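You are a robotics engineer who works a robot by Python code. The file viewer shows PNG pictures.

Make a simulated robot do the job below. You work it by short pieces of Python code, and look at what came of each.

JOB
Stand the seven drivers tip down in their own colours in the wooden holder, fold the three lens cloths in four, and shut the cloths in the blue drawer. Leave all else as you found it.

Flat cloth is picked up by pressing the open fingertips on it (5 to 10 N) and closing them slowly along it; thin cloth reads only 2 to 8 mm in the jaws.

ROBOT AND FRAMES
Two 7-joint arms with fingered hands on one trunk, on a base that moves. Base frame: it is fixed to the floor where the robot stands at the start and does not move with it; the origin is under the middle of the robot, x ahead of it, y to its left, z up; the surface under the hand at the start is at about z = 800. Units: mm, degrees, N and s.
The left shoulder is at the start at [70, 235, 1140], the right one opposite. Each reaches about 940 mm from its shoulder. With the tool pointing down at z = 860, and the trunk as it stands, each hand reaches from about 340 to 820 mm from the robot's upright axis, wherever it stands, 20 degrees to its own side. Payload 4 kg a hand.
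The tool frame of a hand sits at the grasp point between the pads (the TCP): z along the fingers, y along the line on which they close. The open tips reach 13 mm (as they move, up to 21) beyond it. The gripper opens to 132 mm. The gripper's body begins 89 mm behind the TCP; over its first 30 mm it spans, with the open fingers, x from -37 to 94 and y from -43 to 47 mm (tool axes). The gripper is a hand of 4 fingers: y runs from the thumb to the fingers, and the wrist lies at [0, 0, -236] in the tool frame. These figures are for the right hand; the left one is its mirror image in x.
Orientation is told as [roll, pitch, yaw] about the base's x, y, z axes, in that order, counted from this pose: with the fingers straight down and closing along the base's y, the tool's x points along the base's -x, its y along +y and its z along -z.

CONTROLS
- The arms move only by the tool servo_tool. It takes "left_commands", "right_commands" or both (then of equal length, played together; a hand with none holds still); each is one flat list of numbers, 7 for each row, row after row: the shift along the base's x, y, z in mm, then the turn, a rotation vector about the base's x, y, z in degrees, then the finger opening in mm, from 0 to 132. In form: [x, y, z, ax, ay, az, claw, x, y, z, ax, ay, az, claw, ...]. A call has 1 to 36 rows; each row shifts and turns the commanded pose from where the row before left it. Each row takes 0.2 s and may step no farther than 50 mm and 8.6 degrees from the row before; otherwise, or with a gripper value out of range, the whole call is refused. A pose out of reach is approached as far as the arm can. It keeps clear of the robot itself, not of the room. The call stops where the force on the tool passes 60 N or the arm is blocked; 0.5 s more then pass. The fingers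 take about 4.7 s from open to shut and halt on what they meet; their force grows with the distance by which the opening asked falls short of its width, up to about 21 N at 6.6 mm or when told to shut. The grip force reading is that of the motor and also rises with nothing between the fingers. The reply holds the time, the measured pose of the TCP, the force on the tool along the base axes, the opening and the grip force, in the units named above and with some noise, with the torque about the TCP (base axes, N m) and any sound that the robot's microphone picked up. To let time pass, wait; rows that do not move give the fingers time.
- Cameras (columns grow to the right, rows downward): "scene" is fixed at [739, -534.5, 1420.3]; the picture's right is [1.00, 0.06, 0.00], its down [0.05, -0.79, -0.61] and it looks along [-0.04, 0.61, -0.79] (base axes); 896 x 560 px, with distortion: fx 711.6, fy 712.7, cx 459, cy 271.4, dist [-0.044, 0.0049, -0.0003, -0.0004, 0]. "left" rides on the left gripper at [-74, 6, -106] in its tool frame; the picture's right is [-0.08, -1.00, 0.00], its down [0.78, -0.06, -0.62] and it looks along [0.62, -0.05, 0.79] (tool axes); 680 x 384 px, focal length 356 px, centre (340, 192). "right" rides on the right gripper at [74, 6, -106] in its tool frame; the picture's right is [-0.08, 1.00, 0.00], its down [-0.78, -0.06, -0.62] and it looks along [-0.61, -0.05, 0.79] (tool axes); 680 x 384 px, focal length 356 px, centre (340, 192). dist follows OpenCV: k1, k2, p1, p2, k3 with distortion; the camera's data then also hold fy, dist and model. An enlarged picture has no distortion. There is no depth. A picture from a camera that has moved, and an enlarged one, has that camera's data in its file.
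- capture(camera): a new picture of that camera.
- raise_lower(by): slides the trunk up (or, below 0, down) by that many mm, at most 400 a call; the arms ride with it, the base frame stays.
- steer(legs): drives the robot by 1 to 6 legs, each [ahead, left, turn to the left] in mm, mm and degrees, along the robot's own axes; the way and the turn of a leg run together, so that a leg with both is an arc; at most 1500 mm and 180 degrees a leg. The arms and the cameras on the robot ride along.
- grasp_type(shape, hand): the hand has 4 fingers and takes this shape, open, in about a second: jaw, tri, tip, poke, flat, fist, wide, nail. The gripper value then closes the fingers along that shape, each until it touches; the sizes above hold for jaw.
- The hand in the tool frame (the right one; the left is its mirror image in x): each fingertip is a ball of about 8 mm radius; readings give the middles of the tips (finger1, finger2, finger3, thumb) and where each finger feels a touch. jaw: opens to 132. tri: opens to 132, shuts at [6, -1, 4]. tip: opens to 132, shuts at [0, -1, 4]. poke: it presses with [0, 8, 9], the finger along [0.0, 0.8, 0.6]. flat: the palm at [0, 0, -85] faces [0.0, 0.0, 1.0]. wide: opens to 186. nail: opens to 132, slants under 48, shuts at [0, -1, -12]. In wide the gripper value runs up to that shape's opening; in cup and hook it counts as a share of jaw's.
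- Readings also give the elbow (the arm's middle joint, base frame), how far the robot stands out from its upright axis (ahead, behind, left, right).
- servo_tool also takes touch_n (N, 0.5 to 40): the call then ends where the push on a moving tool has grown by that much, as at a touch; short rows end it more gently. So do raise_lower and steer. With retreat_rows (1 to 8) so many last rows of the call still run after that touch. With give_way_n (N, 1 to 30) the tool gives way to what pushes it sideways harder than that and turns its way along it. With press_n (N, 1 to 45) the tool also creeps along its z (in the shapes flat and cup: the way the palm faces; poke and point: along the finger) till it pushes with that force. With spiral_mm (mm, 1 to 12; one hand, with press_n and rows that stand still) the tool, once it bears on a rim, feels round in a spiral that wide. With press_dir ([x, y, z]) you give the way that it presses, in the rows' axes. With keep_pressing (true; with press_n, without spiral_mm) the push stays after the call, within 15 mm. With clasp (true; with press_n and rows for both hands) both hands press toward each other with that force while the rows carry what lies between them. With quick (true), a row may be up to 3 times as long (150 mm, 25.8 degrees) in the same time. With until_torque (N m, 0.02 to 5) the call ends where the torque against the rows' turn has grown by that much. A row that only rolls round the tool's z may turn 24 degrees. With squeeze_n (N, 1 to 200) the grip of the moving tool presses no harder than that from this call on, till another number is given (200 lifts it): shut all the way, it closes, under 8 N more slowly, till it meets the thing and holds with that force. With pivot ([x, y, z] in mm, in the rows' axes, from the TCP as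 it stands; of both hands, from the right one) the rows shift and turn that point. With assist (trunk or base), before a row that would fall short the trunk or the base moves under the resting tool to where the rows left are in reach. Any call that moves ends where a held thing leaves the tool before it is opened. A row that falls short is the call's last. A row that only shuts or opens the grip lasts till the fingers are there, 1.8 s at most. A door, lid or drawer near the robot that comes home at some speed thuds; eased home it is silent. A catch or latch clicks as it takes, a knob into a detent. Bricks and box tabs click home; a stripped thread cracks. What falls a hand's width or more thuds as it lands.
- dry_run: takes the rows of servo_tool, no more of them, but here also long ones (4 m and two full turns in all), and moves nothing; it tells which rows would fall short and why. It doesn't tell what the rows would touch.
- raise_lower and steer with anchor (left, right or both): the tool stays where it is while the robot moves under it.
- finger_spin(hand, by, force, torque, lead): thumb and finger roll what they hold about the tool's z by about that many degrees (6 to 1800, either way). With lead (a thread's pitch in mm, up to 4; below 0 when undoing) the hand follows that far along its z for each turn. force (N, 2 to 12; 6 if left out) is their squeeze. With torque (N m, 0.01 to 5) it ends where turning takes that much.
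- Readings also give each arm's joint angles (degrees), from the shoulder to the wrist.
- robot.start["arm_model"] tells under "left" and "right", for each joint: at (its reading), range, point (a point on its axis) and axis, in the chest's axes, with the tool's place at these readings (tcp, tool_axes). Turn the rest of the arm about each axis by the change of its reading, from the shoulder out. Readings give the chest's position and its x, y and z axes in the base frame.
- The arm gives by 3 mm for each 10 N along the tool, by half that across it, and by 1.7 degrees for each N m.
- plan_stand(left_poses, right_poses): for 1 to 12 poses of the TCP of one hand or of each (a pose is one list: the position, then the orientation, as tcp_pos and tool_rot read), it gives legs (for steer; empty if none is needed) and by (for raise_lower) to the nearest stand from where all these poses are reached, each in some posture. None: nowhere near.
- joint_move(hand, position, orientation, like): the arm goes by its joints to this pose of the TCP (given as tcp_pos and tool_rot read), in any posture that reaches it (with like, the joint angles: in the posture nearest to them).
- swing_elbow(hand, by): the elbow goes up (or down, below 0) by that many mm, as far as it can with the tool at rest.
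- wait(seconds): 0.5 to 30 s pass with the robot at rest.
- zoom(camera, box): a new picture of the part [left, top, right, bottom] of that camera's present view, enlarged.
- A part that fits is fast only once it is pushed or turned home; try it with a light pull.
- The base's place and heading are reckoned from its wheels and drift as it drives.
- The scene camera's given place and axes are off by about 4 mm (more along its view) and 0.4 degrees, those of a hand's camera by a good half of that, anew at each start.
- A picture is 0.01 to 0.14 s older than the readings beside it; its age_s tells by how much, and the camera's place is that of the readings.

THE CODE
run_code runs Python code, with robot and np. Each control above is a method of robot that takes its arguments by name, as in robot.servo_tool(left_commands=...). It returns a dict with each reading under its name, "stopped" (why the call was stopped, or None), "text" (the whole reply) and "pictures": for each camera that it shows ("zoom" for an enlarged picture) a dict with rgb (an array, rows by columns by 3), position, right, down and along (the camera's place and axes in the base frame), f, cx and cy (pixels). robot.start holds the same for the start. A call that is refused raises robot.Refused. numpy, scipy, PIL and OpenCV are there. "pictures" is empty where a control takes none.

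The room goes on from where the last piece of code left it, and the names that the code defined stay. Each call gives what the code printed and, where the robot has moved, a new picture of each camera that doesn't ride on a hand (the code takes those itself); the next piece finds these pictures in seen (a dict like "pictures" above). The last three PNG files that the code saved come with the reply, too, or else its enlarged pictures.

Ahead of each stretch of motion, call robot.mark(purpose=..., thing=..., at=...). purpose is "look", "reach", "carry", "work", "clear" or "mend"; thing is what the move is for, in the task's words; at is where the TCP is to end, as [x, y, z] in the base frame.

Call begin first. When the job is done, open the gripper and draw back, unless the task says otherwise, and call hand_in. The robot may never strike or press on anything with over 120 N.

Request:
begin()

```text
The code runs in /workdir/runs/start0.
time_s: 0.0
left_tcp_pos: [580.3, 238.4, 830.8]
left_tool_rot: [0.1, 0.3, -0.1]
left_wrist_force: [0.0, 0.0, 0.0]
left_moment: [0.0, 0.0, 0.0]
left_opening: 131.8
left_gripper_force: 0.0
left_shape: jaw
left_fingertips: [[-23.1, 74.0, 5.7], [-0.9, 74.3, 5.1], [23.3, 73.8, 4.3], [-0.1, -75.9, 3.5]]
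left_joint angles: [105.9, 35.5, -114.4, 89.2, -75.3, 13.1, -127.5]
left_elbow: [362.0, 413.9, 1209.0]
right_tcp_pos: [584.7, -208.0, 833.8]
right_tool_rot: [0.1, -0.1, -0.2]
right_wrist_force: [0.0, 0.0, 0.0]
right_moment: [0.0, 0.0, 0.0]
right_opening: 131.8
right_gripper_force: 0.1
right_shape: jaw
right_fingertips: [[23.1, 74.4, 4.7], [0.2, 73.5, 4.6], [-23.1, 74.0, 5.1], [0.2, -74.7, 4.3]]
right_joint angles: [110.4, 30.1, -121.7, 89.9, -68.6, 17.4, 58.4]
right_elbow: [370.2, -386.9, 1234.0]
trunk travel left (down, up): [-619.0, 321.0]
robot x, y, heading: [-1.6, 3.0, -0.1]
stands out: [680.0, 290.0, 490.0, 470.0]
chest position: [5.0, -0.0, 1139.8]
chest axes: [[1.0, -0.0001, -0.0043], [0.0, 1.0, -0.0001], [0.0043, 0.0001, 1.0]]
at 0 s; pictures: scene
```

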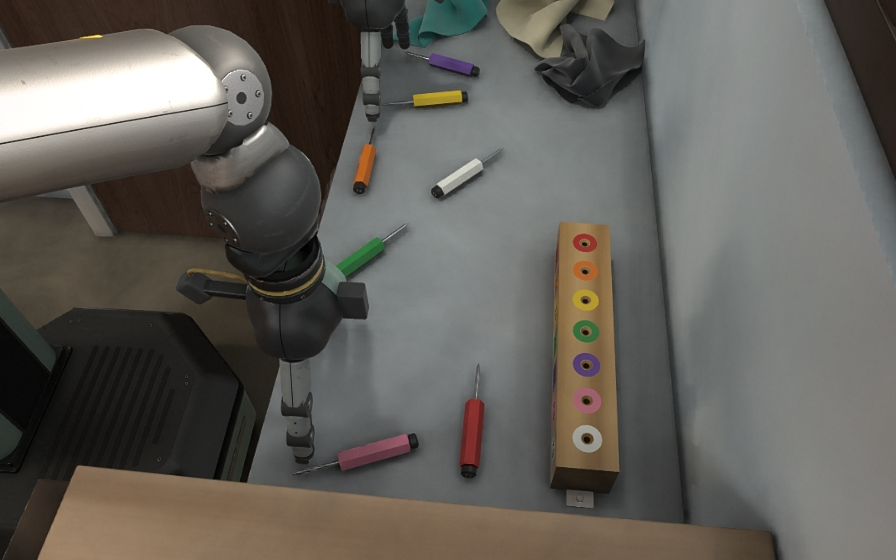

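```python
from PIL import Image
import cv2, json
def save(p,name): Image.fromarray(p['rgb']).save(name)
print(robot.start.keys())
print(robot.start['arm_model'])
L=robot.capture(camera='left')['pictures']['left']; R=robot.capture(camera='right')['pictures']['right']; S=robot.capture(camera='scene')['pictures']['scene']
for p in (L,R,S): print({k:v for k,v in p.items() if k!='rgb'})
Image.fromarray(L['rgb']).resize((1360,768),Image.LANCZOS).save('L.png')
Image.fromarray(R['rgb']).resize((1360,768),Image.LANCZOS).save('R.png')
Image.fromarray(S['rgb']).resize((1792,1120),Image.LANCZOS).save('S.png')
L0,R0,S0=L,R,S
```

```text
dict_keys(['stopped', 'text', 'time_s', 'left_tcp_pos', 'left_tool_rot', 'left_wrist_force', 'left_moment', 'left_opening', 'left_gripper_force', 'left_shape', 'left_fingertips', 'left_joint angles', 'left_elbow', 'right_tcp_pos', 'right_tool_rot', 'right_wrist_force', 'right_moment', 'right_opening', 'right_gripper_force', 'right_shape', 'right_fingertips', 'right_joint angles', 'right_elbow', 'trunk travel left (down, up)', 'robot x, y, heading', 'stands out', 'chest position', 'chest axes', 'pictures', 'arm_model'])
{'left': {'at': [105.86, 35.46, -114.43, 89.17, -75.26, 13.09, -127.46], 'range': [[-66.0, 170.0], [-23.0, 147.0], [-147.0, 147.0], [2.0, 144.0], [-84.0, 84.0], [-115.0, 115.0], [-172.0, 172.0]], 'point': [[65.1, 162.1, 0.6], [65.1, 235.4, 0.6], [146.7, 295.8, 24.1], [356.5, 413.6, 71.2], [558.3, 226.8, 9.0], [572.6, 237.7, -67.4], [572.7, 237.8, -122.4]], 'axis': [[0.0, -1.0, -0.0001], [-0.2773, -0.0001, 0.9608], [-0.7826, -0.5801, -0.2259], [0.0219, 0.3371, -0.9412], [-0.7734, -0.5908, -0.2296], [-0.6071, 0.7947, 0.0001], [-0.0025, -0.002, 1.0]], 'slides': [False, False, False, False, False, False, False], 'tcp': [573.2, 238.2, -303.7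], 'tool_axes': [[-1.0, 0.0014, -0.0025], [0.0014, 1.0, 0.002], [0.0025, 0.002, -1.0]]}, 'right': {'at': [110.43, 30.12, -121.69, 89.88, -68.63, 17.38, 58.39], 'range': [[-66.0, 170.0], [-23.0, 147.0], [-147.0, 147.0], [2.0, 144.0], [-84.0, 84.0], [-115.0, 115.0], [-172.0, 172.0]], 'point': [[65.1, -162.4, 0.5], [65.1, -235.7, 0.5], [149.5, -288.0, 32.3], [364.6, -386.9, 95.9], [554.3, -196.8, 10.2], [575.0, -209.0, -64.5], [575.6, -208.8, -119.5]], 'axis': [[0.0, -1.0, -0.0001], [0.3531, 0.0001, -0.9356], [0.8092, -0.5019, 0.3053], [-0.0538, 0.4543, 0.8892], [0.808, -0.5034, 0.306], [0.5267, 0.85, 0.0074], [0.0105, 0.0023, -0.9999]], 'slides': [False, False, False, False, False, False, False], 'tcp': [577.5, -208.4, -300.8], 'tool_axes': [[-0.9999, 0.0032, -0.0105], [0.0031, 1.0, 0.0023], [0.0105, 0.0023, -0.9999]]}}
{'position': array([654.7, 244.5, 936.1]), 'right': array([ 0.0755, -0.9971, -0.0027]), 'down': array([-0.781 , -0.0608,  0.6216]), 'along': array([-0.6199, -0.0448, -0.7834]), 'f': 355.8, 'cx': 340.0, 'cy': 192.0, 'age_s': 0.027}
{'position': array([ 511.5, -201.3,  939.9]), 'right': array([0.0811, 0.9967, 0.0026]), 'down': array([ 0.7836, -0.0654,  0.6178]), 'along': array([ 0.6159, -0.0481, -0.7863]), 'f': 355.8, 'cx': 340.0, 'cy': 192.0, 'age_s': 0.05}
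{'position': array([ 739. , -534.5, 1420.3]), 'right': array([0.998, 0.063, 0.   ]), 'down': array([ 0.0499, -0.7898, -0.6113]), 'along': array([-0.0385,  0.6101, -0.7914]), 'f': 711.6, 'cx': 459.0, 'cy': 271.4, 'fy': 712.7, 'dist': array([-0.044 ,  0.0049, -0.0003, -0.0004,  0.    ]), 'model': 'radial', 'age_s': 0.036}
at 0 s; pictures: L.png, R.png, S.png
```

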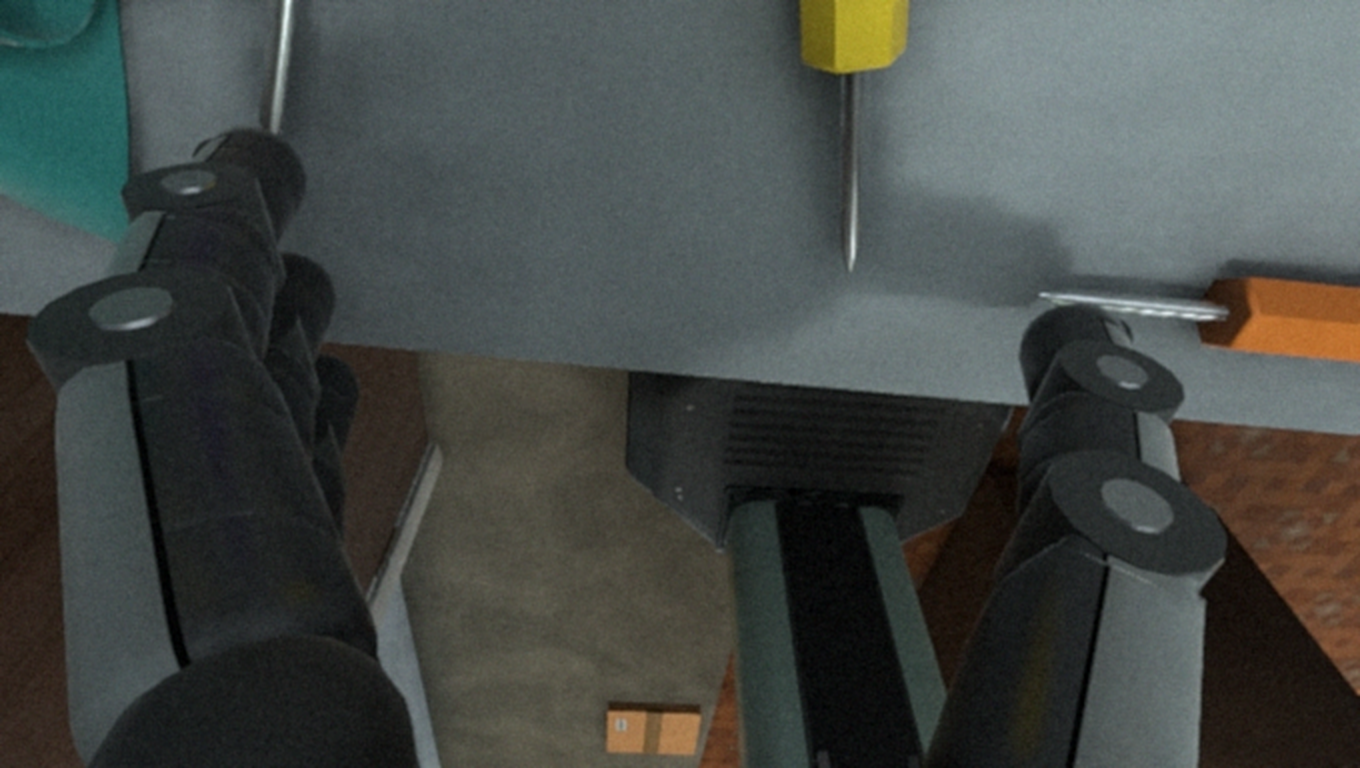

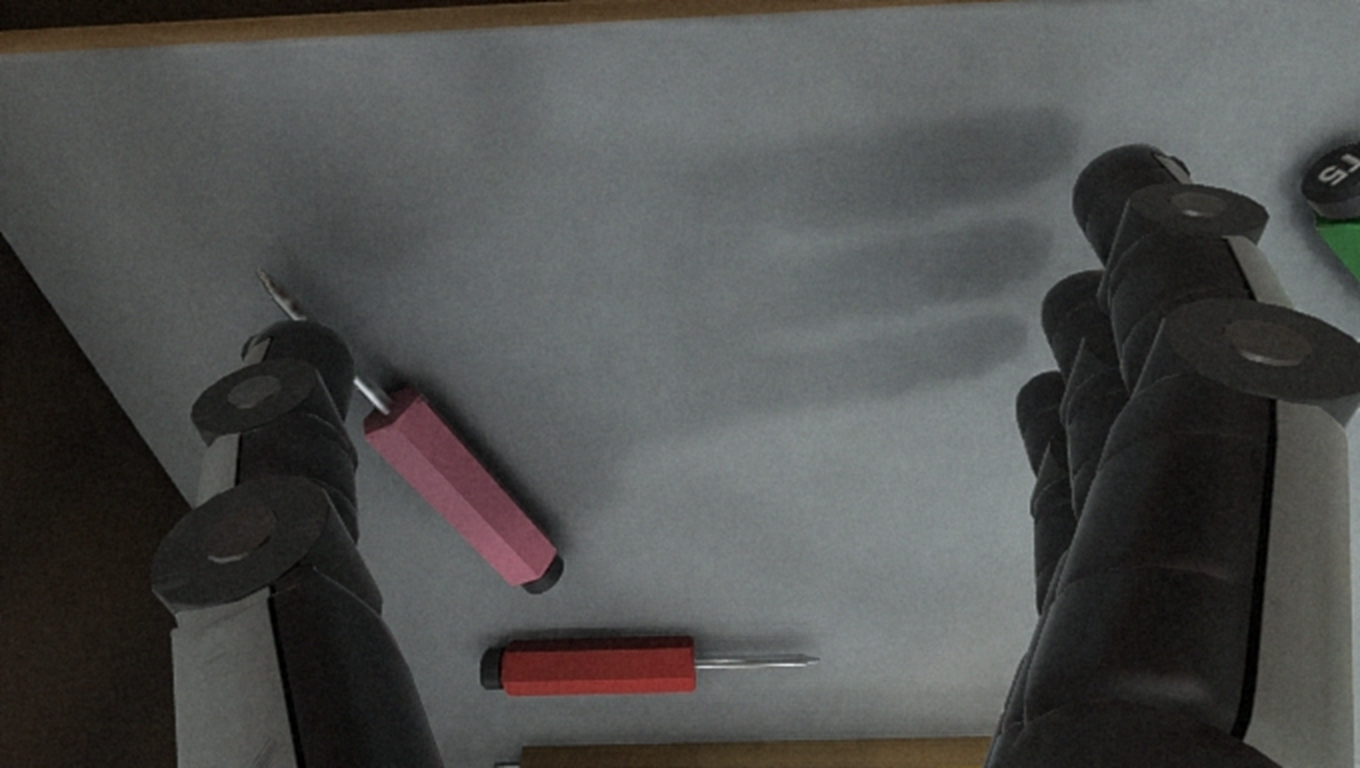

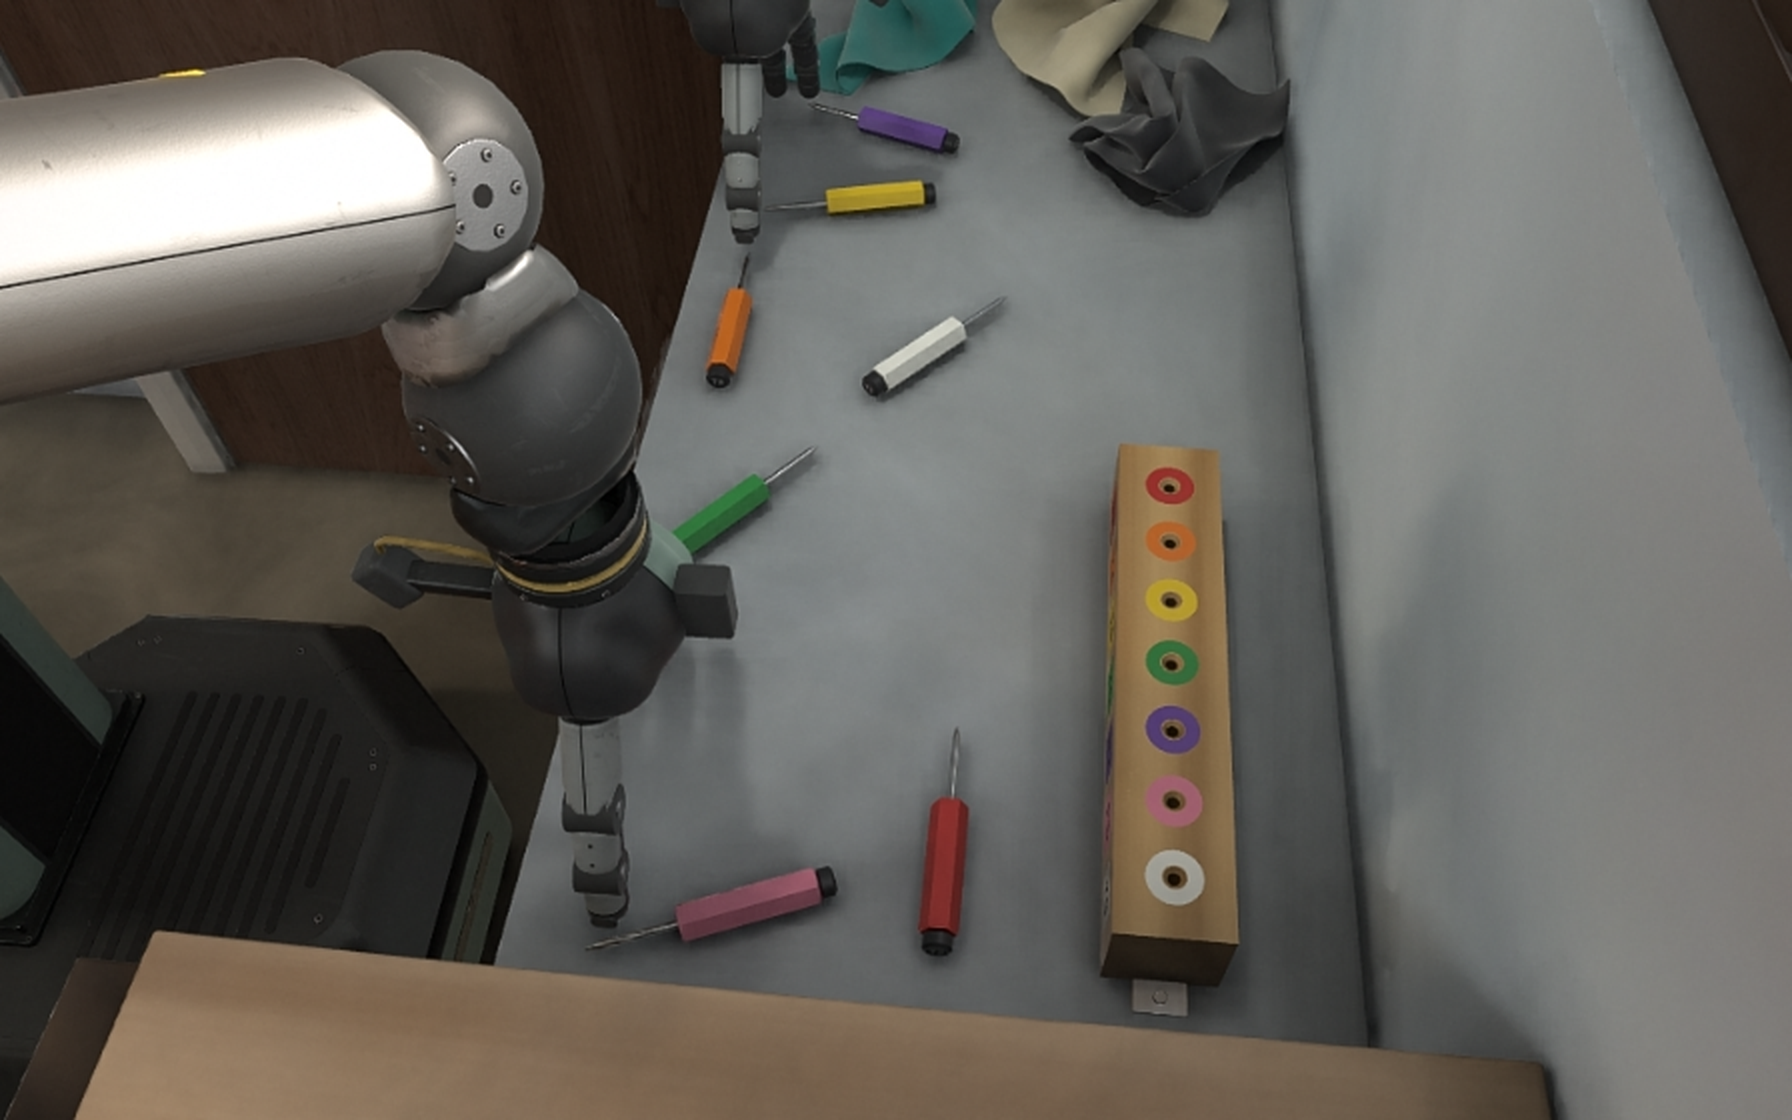

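```python
from scipy.spatial.transform import Rotation as Rot
def ray(p,u,v):
    fx=p['f']; fy=p.get('fy',fx)
    if 'dist' in p and p['dist'] is not None:
        K=np.array([[fx,0,p['cx']],[0,fy,p['cy']],[0,0,1.]])
        x,y=cv2.undistortPoints(np.array([[[u,v]]],float),K,np.array(p['dist'],float))[0,0]
    else:
        x,y=(u-p['cx'])/fx,(v-p['cy'])/fy
    d=np.array(p['right'])*x+np.array(p['down'])*y+np.array(p['along'])
    return np.array(p['position'],float),d/np.linalg.norm(d)
def onz(p,u,v,z):
    o,d=ray(p,u,v); return o+d*(z-o[2])/d[2]
def proj(p,P):
    q=np.array(P,float)-p['position']; x=q@p['right']/(q@p['along']); y=q@p['down']/(q@p['along'])
    fx=p['f']; fy=p.get('fy',fx)
    if 'dist' in p and p['dist'] is not None:
        k1,k2,p1,p2,k3=p['dist']; r2=x*x+y*y; s=1+k1*r2+k2*r2*r2+k3*r2**3
        x,y=x*s+2*p1*x*y+p2*(r2+2*x*x),y*s+p1*(r2+2*y*y)+2*p2*x*y
    return np.array([p['cx']+fx*x,p['cy']+fy*y])
def tri(*obs):
    A=np.zeros((3,3));b=np.zeros(3);rs=[]
    for p,u,v in obs:
        o,d=ray(p,u,v);M=np.eye(3)-np.outer(d,d);A+=M;b+=M@o;rs.append((o,M))
    X=np.linalg.solve(A,b);return X,[round(float(np.linalg.norm(M@(X-o))),2) for o,M in rs]
np.set_printoptions(precision=1,suppress=True,linewidth=160)
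def zoom(cam,box,name=None):
    z=robot.zoom(camera=cam,box=list(box))['pictures']['zoom']
    if name: save(z,name)
    return z
Z1=zoom('scene',[480,200,700,520],'z1.png'); print({k:v for k,v in Z1.items() if k!='rgb'},Z1['rgb'].shape)
Z2=zoom('scene',[380,0,680,130],'z2.png'); print({k:v for k,v in Z2.items() if k!='rgb'},Z2['rgb'].shape)
Z3=zoom('scene',[270,340,510,500],'z3.png'); print({k:v for k,v in Z3.items() if k!='rgb'},Z3['rgb'].shape)
for uv in [(248,483),(360,90),(640,0),(686,520),(77,466),(771,532),(560,223),(500,0),(896,0),(380,0)]:
    print(uv,onz(S0,*uv,800))
```

```text
{'position': array([ 739. , -534.5, 1420.3]), 'right': array([1. , 0.1, 0. ]), 'down': array([ 0. , -0.8, -0.6]), 'along': array([-0. ,  0.6, -0.8]), 'f': 1242.3, 'cx': 216.8, 'cy': 125.0, 'age_s': 0.036} (563, 896, 3)
{'position': array([ 739. , -534.5, 1420.3]), 'right': array([1. , 0.1, 0. ]), 'down': array([ 0. , -0.8, -0.6]), 'along': array([-0. ,  0.6, -0.8]), 'f': 2105.0, 'cx': 235.0, 'cy': 876.7, 'age_s': 0.036} (563, 896, 3)
{'position': array([ 739. , -534.5, 1420.3]), 'right': array([1. , 0.1, 0. ]), 'down': array([ 0. , -0.8, -0.6]), 'along': array([-0. ,  0.6, -0.8]), 'f': 2482.6, 'cx': 690.5, 'cy': -239.2, 'age_s': 0.036} (563, 896, 3)
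(248, 483) [ 534.2 -308.5  800. ]
(360, 90) [553.  249.6 800. ]
(640, 0) [960.4 501.9 800. ]
(686, 520) [ 924.3 -317.6  800. ]
(77, 466) [ 371.9 -304.3  800. ]
(771, 532) [ 997.5 -324.4  800. ]
(560, 223) [821.7  22.  800. ]
(500, 0) [739.3 485.7 800. ]
(896, 0) [1377.5  538.9  800. ]
(380, 0) [550.7 474.  800. ]
at 0 s; pictures: z1.png, z2.png, z3.png
```

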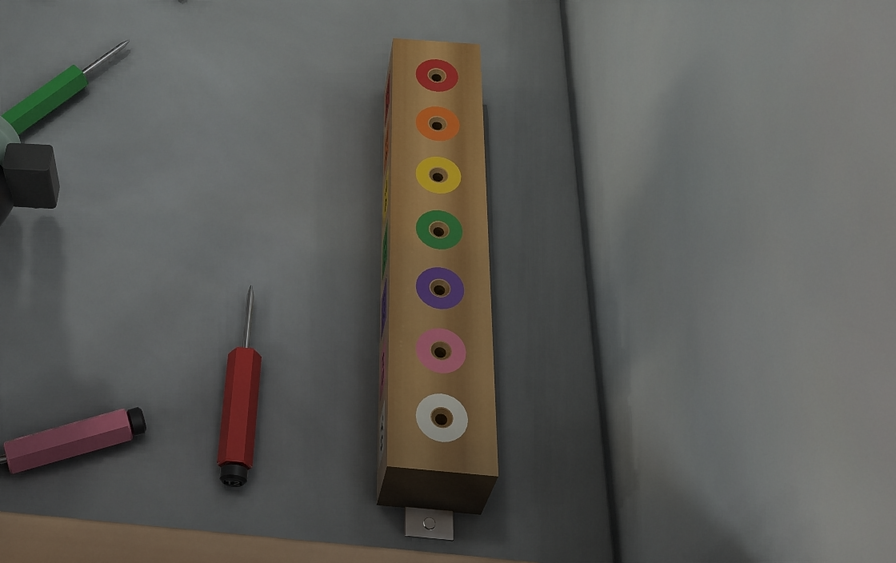

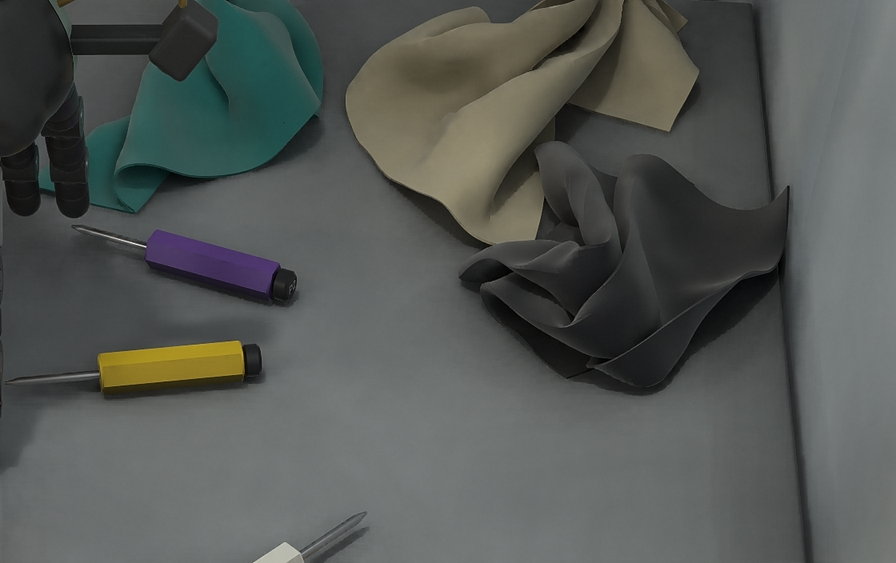

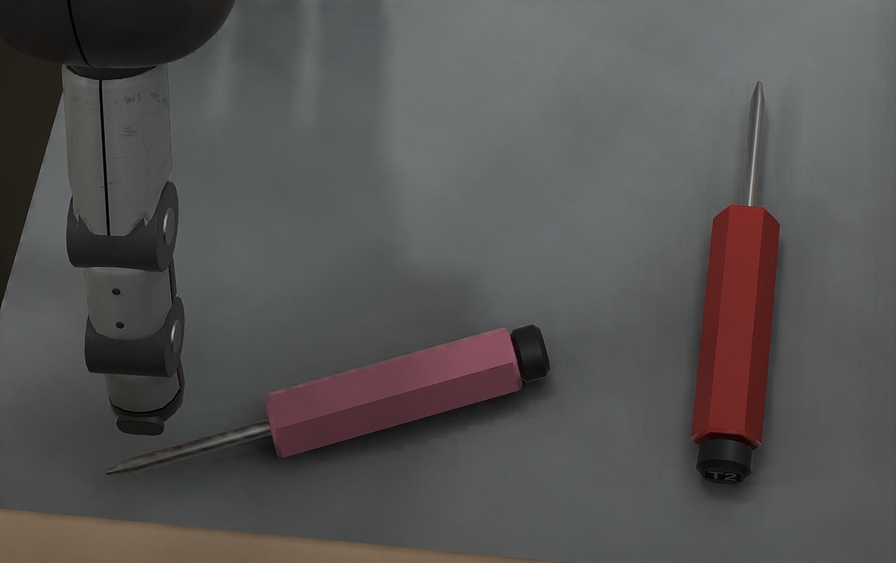

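```python
np.set_printoptions(precision=2,suppress=True,linewidth=160)
# triangulate a few points between scene and hand cameras
print('red tip',tri((Z3,759,82),(R0,819/2,660/2)))
print('pink tip',tri((Z3,107,473),(R0,258/2,269/2)))
print('yellow tip',tri((Z2,6,382),(L0,851/2,271/2)))
for uv in [(0,235),(195,515),(0,55),(1100,0),(522,747),(990,737)]: print(uv,onz(R0,uv[0]/2,uv[1]/2,800))
for uv in [(0,315),(1360,433)]: print(uv,onz(L0,uv[0]/2,uv[1]/2,800))
print('holder bottom corners',onz(Z1,377,504,800),onz(Z1,483,513,800))
for z in (850,855,860,865): print(z,onz(Z1,387,467,z),onz(Z1,498,476,z),onz(Z1,392,39,z))
for z in (800,850,900,950,1000,1050,1100): print(z,onz(S0,77,466,z),onz(S0,771,532,z))
Z4=zoom('scene',[320,110,520,290],'z1.png')
Z5=zoom('scene',[0,400,260,560],'z2.png')
Z6=zoom('right',[0,0,340,384],'z3.png')
```

```text
red tip (array([ 736.15, -173.71,  807.66]), [1.84, 1.84])
pink tip (array([ 576.43, -298.33,  804.98]), [2.59, 2.59])
yellow tip (array([589.07, 206.08, 812.77]), [1.0, 1.0])
(0, 235) [ 568.54 -351.67  800.  ]
(195, 515) [ 657.74 -354.71  800.  ]
(0, 55) [ 534.43 -327.64  800.  ]
(1100, 0) [ 541.64 -129.3   800.  ]
(522, 747) [ 807.36 -291.09  800.  ]
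(990, 737) [815.43 -97.94 800.  ]
(0, 315) [554.97 392.38 800.  ]
(1360, 433) [544.54  61.04 800.  ]
holder bottom corners [ 805.87 -295.19  800.  ] [ 859.57 -296.49  800.  ]
850 [ 805.54 -296.02  850.  ] [ 858.19 -297.17  850.  ] [814.21 -21.62 850.  ]
855 [ 804.95 -298.11  855.  ] [ 857.15 -299.25  855.  ] [813.55 -26.12 855.  ]
860 [ 804.37 -300.21  860.  ] [ 856.1  -301.34  860.  ] [812.89 -30.61 860.  ]
865 [ 803.79 -302.3   865.  ] [ 855.06 -303.42  865.  ] [812.24 -35.11 865.  ]
800 [ 371.93 -304.31  800.  ] [ 997.46 -324.39  800.  ]
850 [ 401.52 -322.87  850.  ] [ 976.63 -341.33  850.  ]
900 [ 431.11 -341.42  900.  ] [ 955.79 -358.26  900.  ]
950 [ 460.7  -359.98  950.  ] [ 934.96 -375.2   950.  ]
1000 [ 490.28 -378.53 1000.  ] [ 914.13 -392.14 1000.  ]
1050 [ 519.87 -397.09 1050.  ] [ 893.29 -409.07 1050.  ]
1100 [ 549.46 -415.64 1100.  ] [ 872.46 -426.01 1100.  ]
at 0 s; pictures: z1.png, z2.png, z3.png
```

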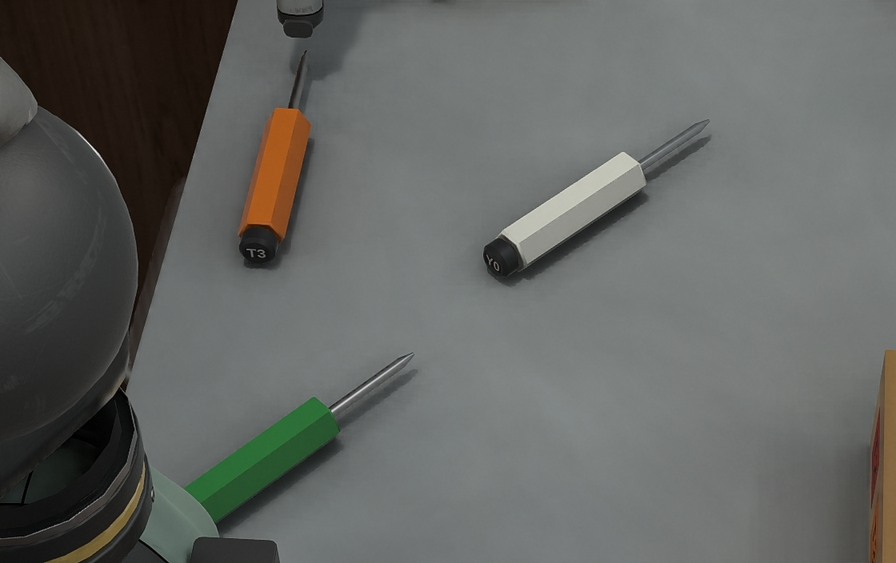

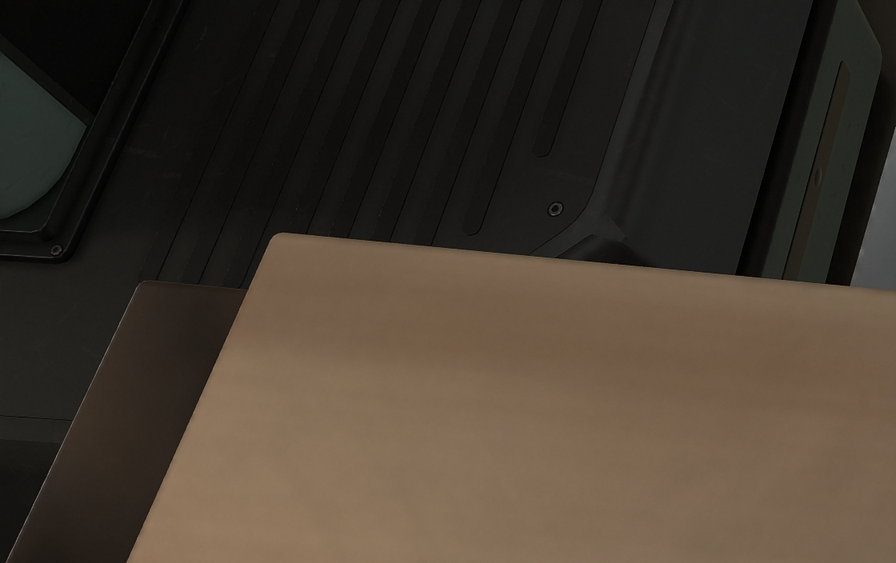

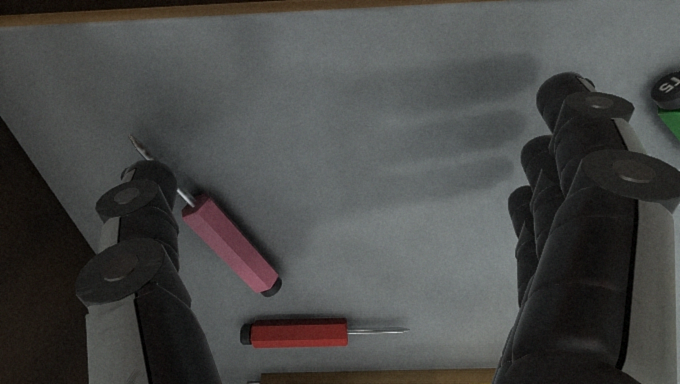

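```python
from scipy.optimize import least_squares
AM=robot.start['arm_model']
R_DOWN=np.diag([-1.,1,-1])
def rpy2R(rpy): return Rot.from_euler('xyz',rpy,degrees=True).as_matrix()@R_DOWN
def R2rpy(R): return Rot.from_matrix(R@R_DOWN.T).as_euler('xyz',degrees=True)
def fk(h,q,chest=(5,0,1139.8)):
    m=AM[h]; R=np.eye(3); t=np.zeros(3); pts=[]
    for i in range(7):
        a=np.array(m['axis'][i]);p=np.array(m['point'][i]); pts.append(R@p+t+chest)
        Ri=Rot.from_rotvec(a/np.linalg.norm(a)*np.radians(q[i]-m['at'][i])).as_matrix()
        t=R@(p-Ri@p)+t; R=R@Ri
    return R@np.array(m['tcp'])+t+chest, R@np.array(m['tool_axes']).T, pts
def ik(h,P,R,q0,chest=(5,0,1139.8),w=0.02):
    rg=np.array(AM[h]['range']); q0=np.clip(q0,rg[:,0]+3.1,rg[:,1]-3.1)
    def f(q):
        p,r,_=fk(h,q,chest); return np.r_[p-P,3*np.degrees(Rot.from_matrix(r@R.T).as_rotvec()),w*(q-q0)]
    s=least_squares(f,q0,bounds=(rg[:,0]+3,rg[:,1]-3)); return s.x,np.linalg.norm(s.fun[:6])
def Rins(h,yaw):
    z=np.array([np.cos(np.radians(yaw)),np.sin(np.radians(yaw)),0]); x=np.array([0,0,1. if h=='right' else -1.])
    return np.c_[x,np.cross(z,x),z]
holes_px=dict(red=(437,75),orange=(437,124),yellow=(438,175),green=(439,229),purple=(440,287),pink=(440,351),white=(441,418))
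H={k:onz(Z1,*v,850) for k,v in holes_px.items()}
for k in H: print(k,H[k])
D={'red':(Z3,(759,82),(723,474)),'pink':(Z3,(107,473),(548,350)),'yellow':(Z2,(6,382),(261,358)),'purple':(Z2,(72,227),(292,286)),'orange':(Z4,(306,50),(257,253)),'white':(Z4,(710,120),(493,263)),'green':(Z4,(414,353),(203,505))}
DR={}
for k,(p,a,b) in D.items():
    A=onz(p,*a,808.5);B=onz(p,*b,808.5); d=A-B; DR[k]=(A,d/np.linalg.norm(d))
    print(k,A,B,np.linalg.norm(d),np.degrees(np.arctan2(d[1],d[0])))
print('handle pink',onz(Z3,274,426,808.5),onz(Z3,516,357,808.5),'red width',onz(Z3,702,335,808.5),onz(Z3,771,335,808.5))
for cz in (1140,1040,940):
  for h in ('right','left'):
    for k in ('white','pink','green','red'):
        q0=np.array(AM[h]['at'],float); q0[6]=-110
        q,e=ik(h,H[k]+[0,0,40],Rins(h,-40),q0,(5,0,cz)); print(cz,h,k,q.round(0),round(e,1),fk(h,q,(5,0,cz))[2][3].round(0))
```

```text
red [840.44 -48.79 850.  ]
orange [838.77 -86.06 850.  ]
yellow [ 837.69 -122.48  850.  ]
green [ 836.59 -158.68  850.  ]
purple [ 835.44 -195.1   850.  ]
pink [ 833.7  -232.65  850.  ]
white [ 832.5  -269.22  850.  ]
red [ 735.83 -176.3   808.5 ] [ 731.98 -291.54  808.5 ] 115.29549788035177 88.08398263767893
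pink [ 575.25 -301.16  808.5 ] [ 684.16 -260.74  808.5 ] 116.16568681387278 -159.63728240722105
yellow [589.01 210.59 808.5 ] [702.27 234.58 808.5 ] 115.77039152838893 -168.04098512374173
purple [605.84 327.27 808.5 ] [713.85 288.1  808.5 ] 114.89276105499309 160.06606521323522
orange [585.36 167.23 808.5 ] [582.46  50.69 808.5 ] 116.56742953150624 88.57446362126102
white [752.94 135.54 808.5 ] [672.67  51.12 808.5 ] 116.4958487473732 46.44311447084912
green [647.56   3.86 808.5 ] [581.8  -70.94 808.5 ] 99.60237796735574 48.680432735846814
handle pink [ 615.66 -286.05  808.5 ] [ 675.97 -263.23  808.5 ] red width [ 724.35 -253.97  808.5 ] [ 742.54 -252.82  808.5 ]
1140 right white [  86.   -3. -140.   41.  -65.  -57.  -77.] 0.0 [ 413. -196. 1093.]
1140 right pink [  83.   -8. -138.   35.  -65.  -57.  -79.] 0.0 [ 407. -167. 1080.]
1140 right green [  78.  -13. -123.   24.  -53.  -68. -102.] 0.0 [ 392. -130. 1056.]
1140 right red [  69.  -20. -107.   16.    1.  -76. -159.] 10.1 [ 363.  -89. 1022.]
1140 left white [  70.  -20. -116.   19.   20.   -5. -169.] 20.0 [ 363.   90. 1020.]
1140 left pink [  67.  -20. -115.   12.   24.    0. -169.] 5.3 [ 357.   90. 1006.]
1140 left green [  76.   -5. -130.   36.   31.  -12. -159.] 0.0 [ 399.  182. 1038.]
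1140 left red [  77.   12. -123.   51.   35.   -6. -169.] 0.0 [ 403.  280. 1047.]
1040 right white [ 100.   -3. -143.   54.  -73.  -49.  -69.] 0.0 [ 415. -202. 1078.]
1040 right pink [  98.   -8. -144.   49.  -75.  -46.  -70.] 0.0 [ 412. -170. 1066.]
1040 right green [  92.  -18. -144.   31.  -74.  -43.  -77.] 0.0 [ 394. -108. 1029.]
1040 right red [  82.  -20. -103.   21.  -31.  -79. -138.] 0.1 [382. -88. 990.]
1040 left white [  86.  -20. -137.   29.   18.  -16. -141.] 0.0 [388.  99. 996.]
1040 left pink [  89.  -11. -132.   41.   20.  -18. -148.] 0.0 [ 406.  144. 1014.]
1040 left green [  89.    2. -124.   55.   24.  -16. -161.] 0.0 [ 418.  223. 1019.]
1040 left red [  88.   18. -120.   65.   26.  -10. -169.] 0.0 [ 408.  317. 1017.]
940 right white [ 112.   -1. -142.   61.  -75.  -44.  -73.] 0.0 [ 401. -212. 1049.]
940 right pink [ 111.   -6. -143.   56.  -76.  -41.  -72.] 0.0 [ 400. -179. 1040.]
940 right green [ 106.  -17. -144.   41.  -77.  -35.  -77.] 0.0 [ 391. -116. 1006.]
940 right red [  92.  -20.  -98.   22.  -49.  -78. -130.] 0.1 [386. -88. 950.]
940 left white [  98.  -14. -128.   41.   10.  -16. -143.] 0.0 [400. 125. 971.]
940 left pink [ 100.   -7. -125.   50.   12.  -18. -148.] 0.0 [410. 167. 981.]
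940 left green [  99.    6. -120.   62.   15.  -17. -158.] 0.0 [416. 243. 983.]
940 left red [  97.   22. -113.   72.   15.  -10. -168.] 0.0 [402. 339. 968.]
at 0 s; pictures: none, as the robot has not moved
```

```python
G={}
for k,(A,d) in DR.items(): G[k]=A-d*77
def Rpick(h,k):
    d=DR[k][1]; a=np.degrees(np.arctan2(d[1],d[0]))
    return rpy2R([0,0,a if h=='right' else a-180])
def best(h,P,R,chest,q0):
    rg=np.array(AM[h]['range']); mid=rg.mean(1); half=(rg[:,1]-rg[:,0])/2
    def f(q):
        p,r,_=fk(h,q,chest); mar=np.minimum(q-rg[:,0],rg[:,1]-q)
        return np.r_[p-P,3*np.degrees(Rot.from_matrix(r@R.T).as_rotvec()),0.05*np.maximum(0,30-mar)**1.5*0.3,0.003*(q-q0)]
    s=least_squares(f,np.clip(q0,rg[:,0]+2,rg[:,1]-2),bounds=(rg[:,0]+1,rg[:,1]-1)); q=s.x
    return q,np.linalg.norm(s.fun[:6]),np.minimum(q-rg[:,0],rg[:,1]-q).min()
plan=[('right','white',0),('right','pink',-40),('left','purple',-40),('right','green',-40),('left','yellow',-40),('right','orange',-40),('right','red',-40)]
for ch in [(125,0,1140),(125,60,1140),(125,60,1060),(165,60,1140)]:
    print(ch)
    for h,k,yaw in plan:
        q0=np.array(AM[h]['at'],float)
        if k=='pink': q0[6]=-140
        q1,e1,m1=best(h,G[k],Rpick(h,k),ch,q0)
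        q0[6]=-110
        q,e,m=best(h,H[k]+[0,0,40],Rins(h,yaw),ch,q0); print('  ',h,k,q1.round(0),round(e1,1),round(m1),'|',q.round(0),round(e,1),round(m))
for z in (250,300,350): print(onz(S0,240,385,z),onz(S0,190,315,z),onz(L0,630/2,465/2,z))
```

```text
(125, 0, 1140)
   right white [ 104.  -13. -123.   61.  -64.   29.   30.] 0.1 10 | [  99.   44. -146.  105.   40.  -57. -171.] 32.2 1
   right pink [ 112.   42. -127.  102.  -66.   12. -143.] 0.0 18 | [ 103.   -2. -146.   82.  -83.  -46.  -44.] 43.1 1
   left purple [ 111.   42. -128.   94.  -66.   14. -150.] 0.0 18 | [  88.   -2. -140.   72.   39.  -39. -165.] 0.1 7
   right green [ 112.   14. -122.  106.  -59.   13.   41.] 0.0 25 | [ 102.  -13. -146.   75.  -83.  -38.  -45.] 46.3 1
   left yellow [ 111.   35. -126.   99.  -64.   14. -106.] 0.0 20 | [  89.    7. -143.   79.   46.  -36. -170.] 0.1 2
   right orange [ 109.   -7. -116.   90.  -61.   19.    9.] 0.0 16 | [  99.  -22. -146.   64.  -83.  -33.  -49.] 47.6 1
   right red [ 108.   29. -127.   80.  -65.   20.  -38.] 0.0 19 | [  72.   -2. -103.   64.  -13. -109. -146.] 0.0 6
(125, 60, 1140)
   right white [ 106.   -3. -123.   72.  -62.   26.   30.] 0.0 20 | [  99.   53. -146.  103.   41.  -46. -171.] 33.8 1
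   right pink [ 113.   49. -129.  100.  -67.   12. -152.] 0.0 17 | [  83.   32. -118.   92.   -5. -102. -142.] 0.0 13
   left purple [ 111.   35. -126.   95.  -65.   15. -142.] 0.0 19 | [  84.   -9. -136.   63.   32.  -39. -162.] 0.1 10
   right green [ 112.   23. -124.  111.  -60.   11.   36.] 0.0 23 | [ 102.   -5. -146.   80.  -83.  -45.  -44.] 42.9 1
   left yellow [ 110.   27. -125.   98.  -63.   15.  -99.] 0.0 21 | [  88.   -1. -140.   73.   40.  -39. -165.] 0.1 7
   right orange [ 111.    1. -120.  100.  -58.   17.    9.] 0.0 24 | [ 101.  -14. -146.   73.  -83.  -37.  -45.] 45.9 1
   right red [ 108.   35. -128.   78.  -66.   20.  -46.] 0.0 18 | [ 100.  -19. -146.   67.  -83.  -35.  -48.] 46.4 1
(125, 60, 1060)
   right white [ 116.   -3. -124.   75.  -62.   35.   32.] 0.0 20 | [ 112.   58. -146.  111.   30.  -48. -171.] 26.0 1
   right pink [ 126.   47. -132.  102.  -71.   20. -152.] 0.0 13 | [ 114.    7. -146.   94.  -83.  -48.  -46.] 35.0 1
   left purple [ 122.   34. -129.   97.  -67.   24. -141.] 0.0 17 | [  96.   -6. -132.   73.   25.  -41. -157.] 0.1 15
   right green [ 124.   23. -124.  113.  -61.   22.   37.] 0.0 23 | [ 115.   -5. -146.   89.  -83.  -37.  -44.] 39.4 1
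   left yellow [ 122.   26. -127.  100.  -64.   24.  -98.] 0.0 20 | [  99.    2. -137.   83.   33.  -41. -161.] 0.1 10
   right orange [ 123.    2. -119.  102.  -57.   27.   11.] 0.0 25 | [ 115.  -15. -146.   83.  -83.  -29.  -44.] 40.5 1
   right red [ 118.   34. -131.   80.  -70.   27.  -46.] 0.0 14 | [ 114.  -20. -146.   78.  -83.  -26.  -45.] 40.9 1
(165, 60, 1140)
   right white [ 108.    0. -122.   84.  -60.   22.   38.] 0.0 23 | [ 103.   58. -146.  112.   34.  -49. -171.] 48.2 1
   right pink [ 115.   54. -129.  109.  -69.    8. -149.] 0.0 15 | [ 107.    9. -146.   97.  -83.  -53.  -41.] 53.6 1
   left purple [ 112.   39. -126.  105.  -65.   11. -137.] 0.0 19 | [  88.  -10. -139.   72.   36.  -46. -163.] 0.1 8
   right green [ 113.   25. -123.  119.  -60.    8.   42.] 0.0 24 | [ 109.   -4. -146.   93.  -83.  -39.  -38.] 58.1 1
   left yellow [ 112.   30. -125.  107.  -62.   12.  -94.] 0.0 22 | [  91.   -1. -144.   81.   45.  -46. -168.] 0.2 3
   right orange [ 112.    2. -118.  107.  -57.   14.   15.] 0.0 25 | [ 109.  -15. -146.   87.  -83.  -29.  -37.] 58.3 1
   right red [ 110.   41. -128.   89.  -66.   16.  -41.] 0.0 18 | [ 109.  -20. -146.   83.  -83.  -26.  -38.] 58.0 1
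[292.68  76.14 250.  ] [153.23 224.22 250.  ] [-32.99 262.16 250.  ]
[311.75  50.05 300.  ] [178.25 191.81 300.  ] [ 17.13 260.87 300.  ]
[330.82  23.96 350.  ] [203.28 159.39 350.  ] [ 67.24 259.59 350.  ]
at 0 s; pictures: none, as the robot has not moved
```

```python
seeds=[np.array(s,float) for s in ([80,10,-110,70,0,-80,-140],[60,20,-80,80,0,-50,-140],[90,30,-130,90,20,-40,-150],[40,10,-60,70,0,-40,-150],[60,20,-90,80,0,-30,150],[100,0,-140,60,-70,-50,-70])]
def bestm(h,P,R,ch):
    out=[best(h,P,R,ch,s) for s in seeds]; ok=[o for o in out if o[1]<1]
    return max(ok,key=lambda o:o[2]) if ok else min(out,key=lambda o:o[1])
for ch in [(5,0,1140),(85,40,1140),(85,40,1050),(125,60,1050)]:
    print(ch)
    for h,k,yaw in [('right','white',-20)]+plan[1:]:
        q,e,m=bestm(h,H[k]+[0,0,40],Rins(h,yaw),ch); print('  ',h,k,q.round(0),round(e,1),round(m),fk(h,q,ch)[2][3].round(0))
```

```text
(5, 0, 1140)
   right white [ 55.  28. -83.  69.  51. -48. 143.] 0.0 29 [ 337. -371.  961.]
   right pink [  78.   12. -111.   56.  -12.  -85. -143.] 0.0 29 [ 406. -280. 1058.]
   left purple [ 60.  -9. -71.  32.  11.   7. 146.] 0.0 14 [368. 154. 979.]
   right green [  75.    1. -108.   44.  -12.  -85. -144.] 0.0 24 [ 404. -211. 1044.]
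   left yellow [ 56.   4. -68.  48.   8.   6. 143.] 0.0 27 [368. 232. 959.]
   right orange [  71.  -16. -108.   20.   -5.  -79. -153.] 0.4 7 [ 376. -113. 1025.]
   right red [  69.  -22. -108.   12.   -0.  -74. -158.] 9.6 1 [ 357.  -78. 1021.]
(85, 40, 1140)
   right white [ 31.  32. -54.  90.  56. -37. 116.] 0.0 28 [ 326. -361.  889.]
   right pink [  80.   27. -114.   82.   -7.  -98. -144.] 0.0 17 [ 467. -326. 1076.]
   left purple [ 55.  -2. -80.  57.  19. -10. 145.] 0.0 21 [438. 234. 948.]
   right green [  77.   18. -109.   76.  -10. -101. -144.] 0.0 14 [ 480. -272. 1056.]
   left yellow [ 52.  10. -75.  69.  16.  -9. 143.] 0.0 29 [431. 303. 935.]
   right orange [  73.   -0. -125.   53.   65. -102.  153.] 0.1 13 [ 477. -167. 1023.]
   right red [  69.   -6. -121.   44.   63.  -99.  151.] 0.0 16 [ 465. -130. 1006.]
(85, 40, 1050)
   right white [ 38.  37. -55.  99.  56. -48. 112.] 0.0 28 [ 348. -383.  832.]
   right pink [  83.   32. -102.   90.  -19. -100. -145.] 0.0 15 [ 458. -355. 1010.]
   left purple [ 60.   2. -74.  69.  11. -19. 144.] 0.0 25 [456. 256. 884.]
   right green [  80.   22.  -97.   84.  -21. -104. -147.] 0.0 11 [ 478. -298.  992.]
   left yellow [ 56.  12. -68.  79.   7. -18. 143.] 0.0 29 [444. 319. 868.]
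   right orange [  79.   11.  -95.   75.  -22. -106. -147.] 0.0 9 [ 490. -234.  982.]
   right red [  78.    5.  -94.   69.  -23. -106. -147.] 0.0 9 [ 492. -197.  979.]
(125, 60, 1050)
   right white [ 27.  37. -44. 108.  56. -45. 104.] 0.0 28 [ 345. -368.  804.]
   right pink [  84.   38. -104.  100.  -16. -104. -147.] 0.0 11 [ 479. -368. 1015.]
   left purple [ 59.   2. -78.  75.  16. -25. 144.] 0.0 25 [494. 276. 880.]
   right green [  80.   29.  -98.   95.  -17. -109. -149.] 0.1 6 [ 505. -314.  992.]
   left yellow [ 56.  13. -73.  85.  12. -24. 143.] 0.0 29 [482. 342. 866.]
   right orange [  78.   18.  -96.   88.  -18. -112. -150.] 0.1 3 [ 523. -253.  978.]
   right red [  77.   12.  -95.   83.  -19. -113. -150.] 0.1 2 [ 528. -218.  974.]
at 0 s; pictures: none, as the robot has not moved
```

```python
def boost(p,name,g=0.55,scale=1):
    a=(255*(p['rgb']/255.)**g).astype(np.uint8); im=Image.fromarray(a)
    if scale!=1: im=im.resize((int(im.width*scale),int(im.height*scale)),Image.LANCZOS)
    im.save(name)
boost(zoom('scene',[220,0,420,260]),'z1.png')
boost(zoom('scene',[170,320,330,500]),'z2.png')
boost(L0,'z3.png',scale=2)
```

```text
at 0 s; pictures: z1.png, z2.png, z3.png
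```

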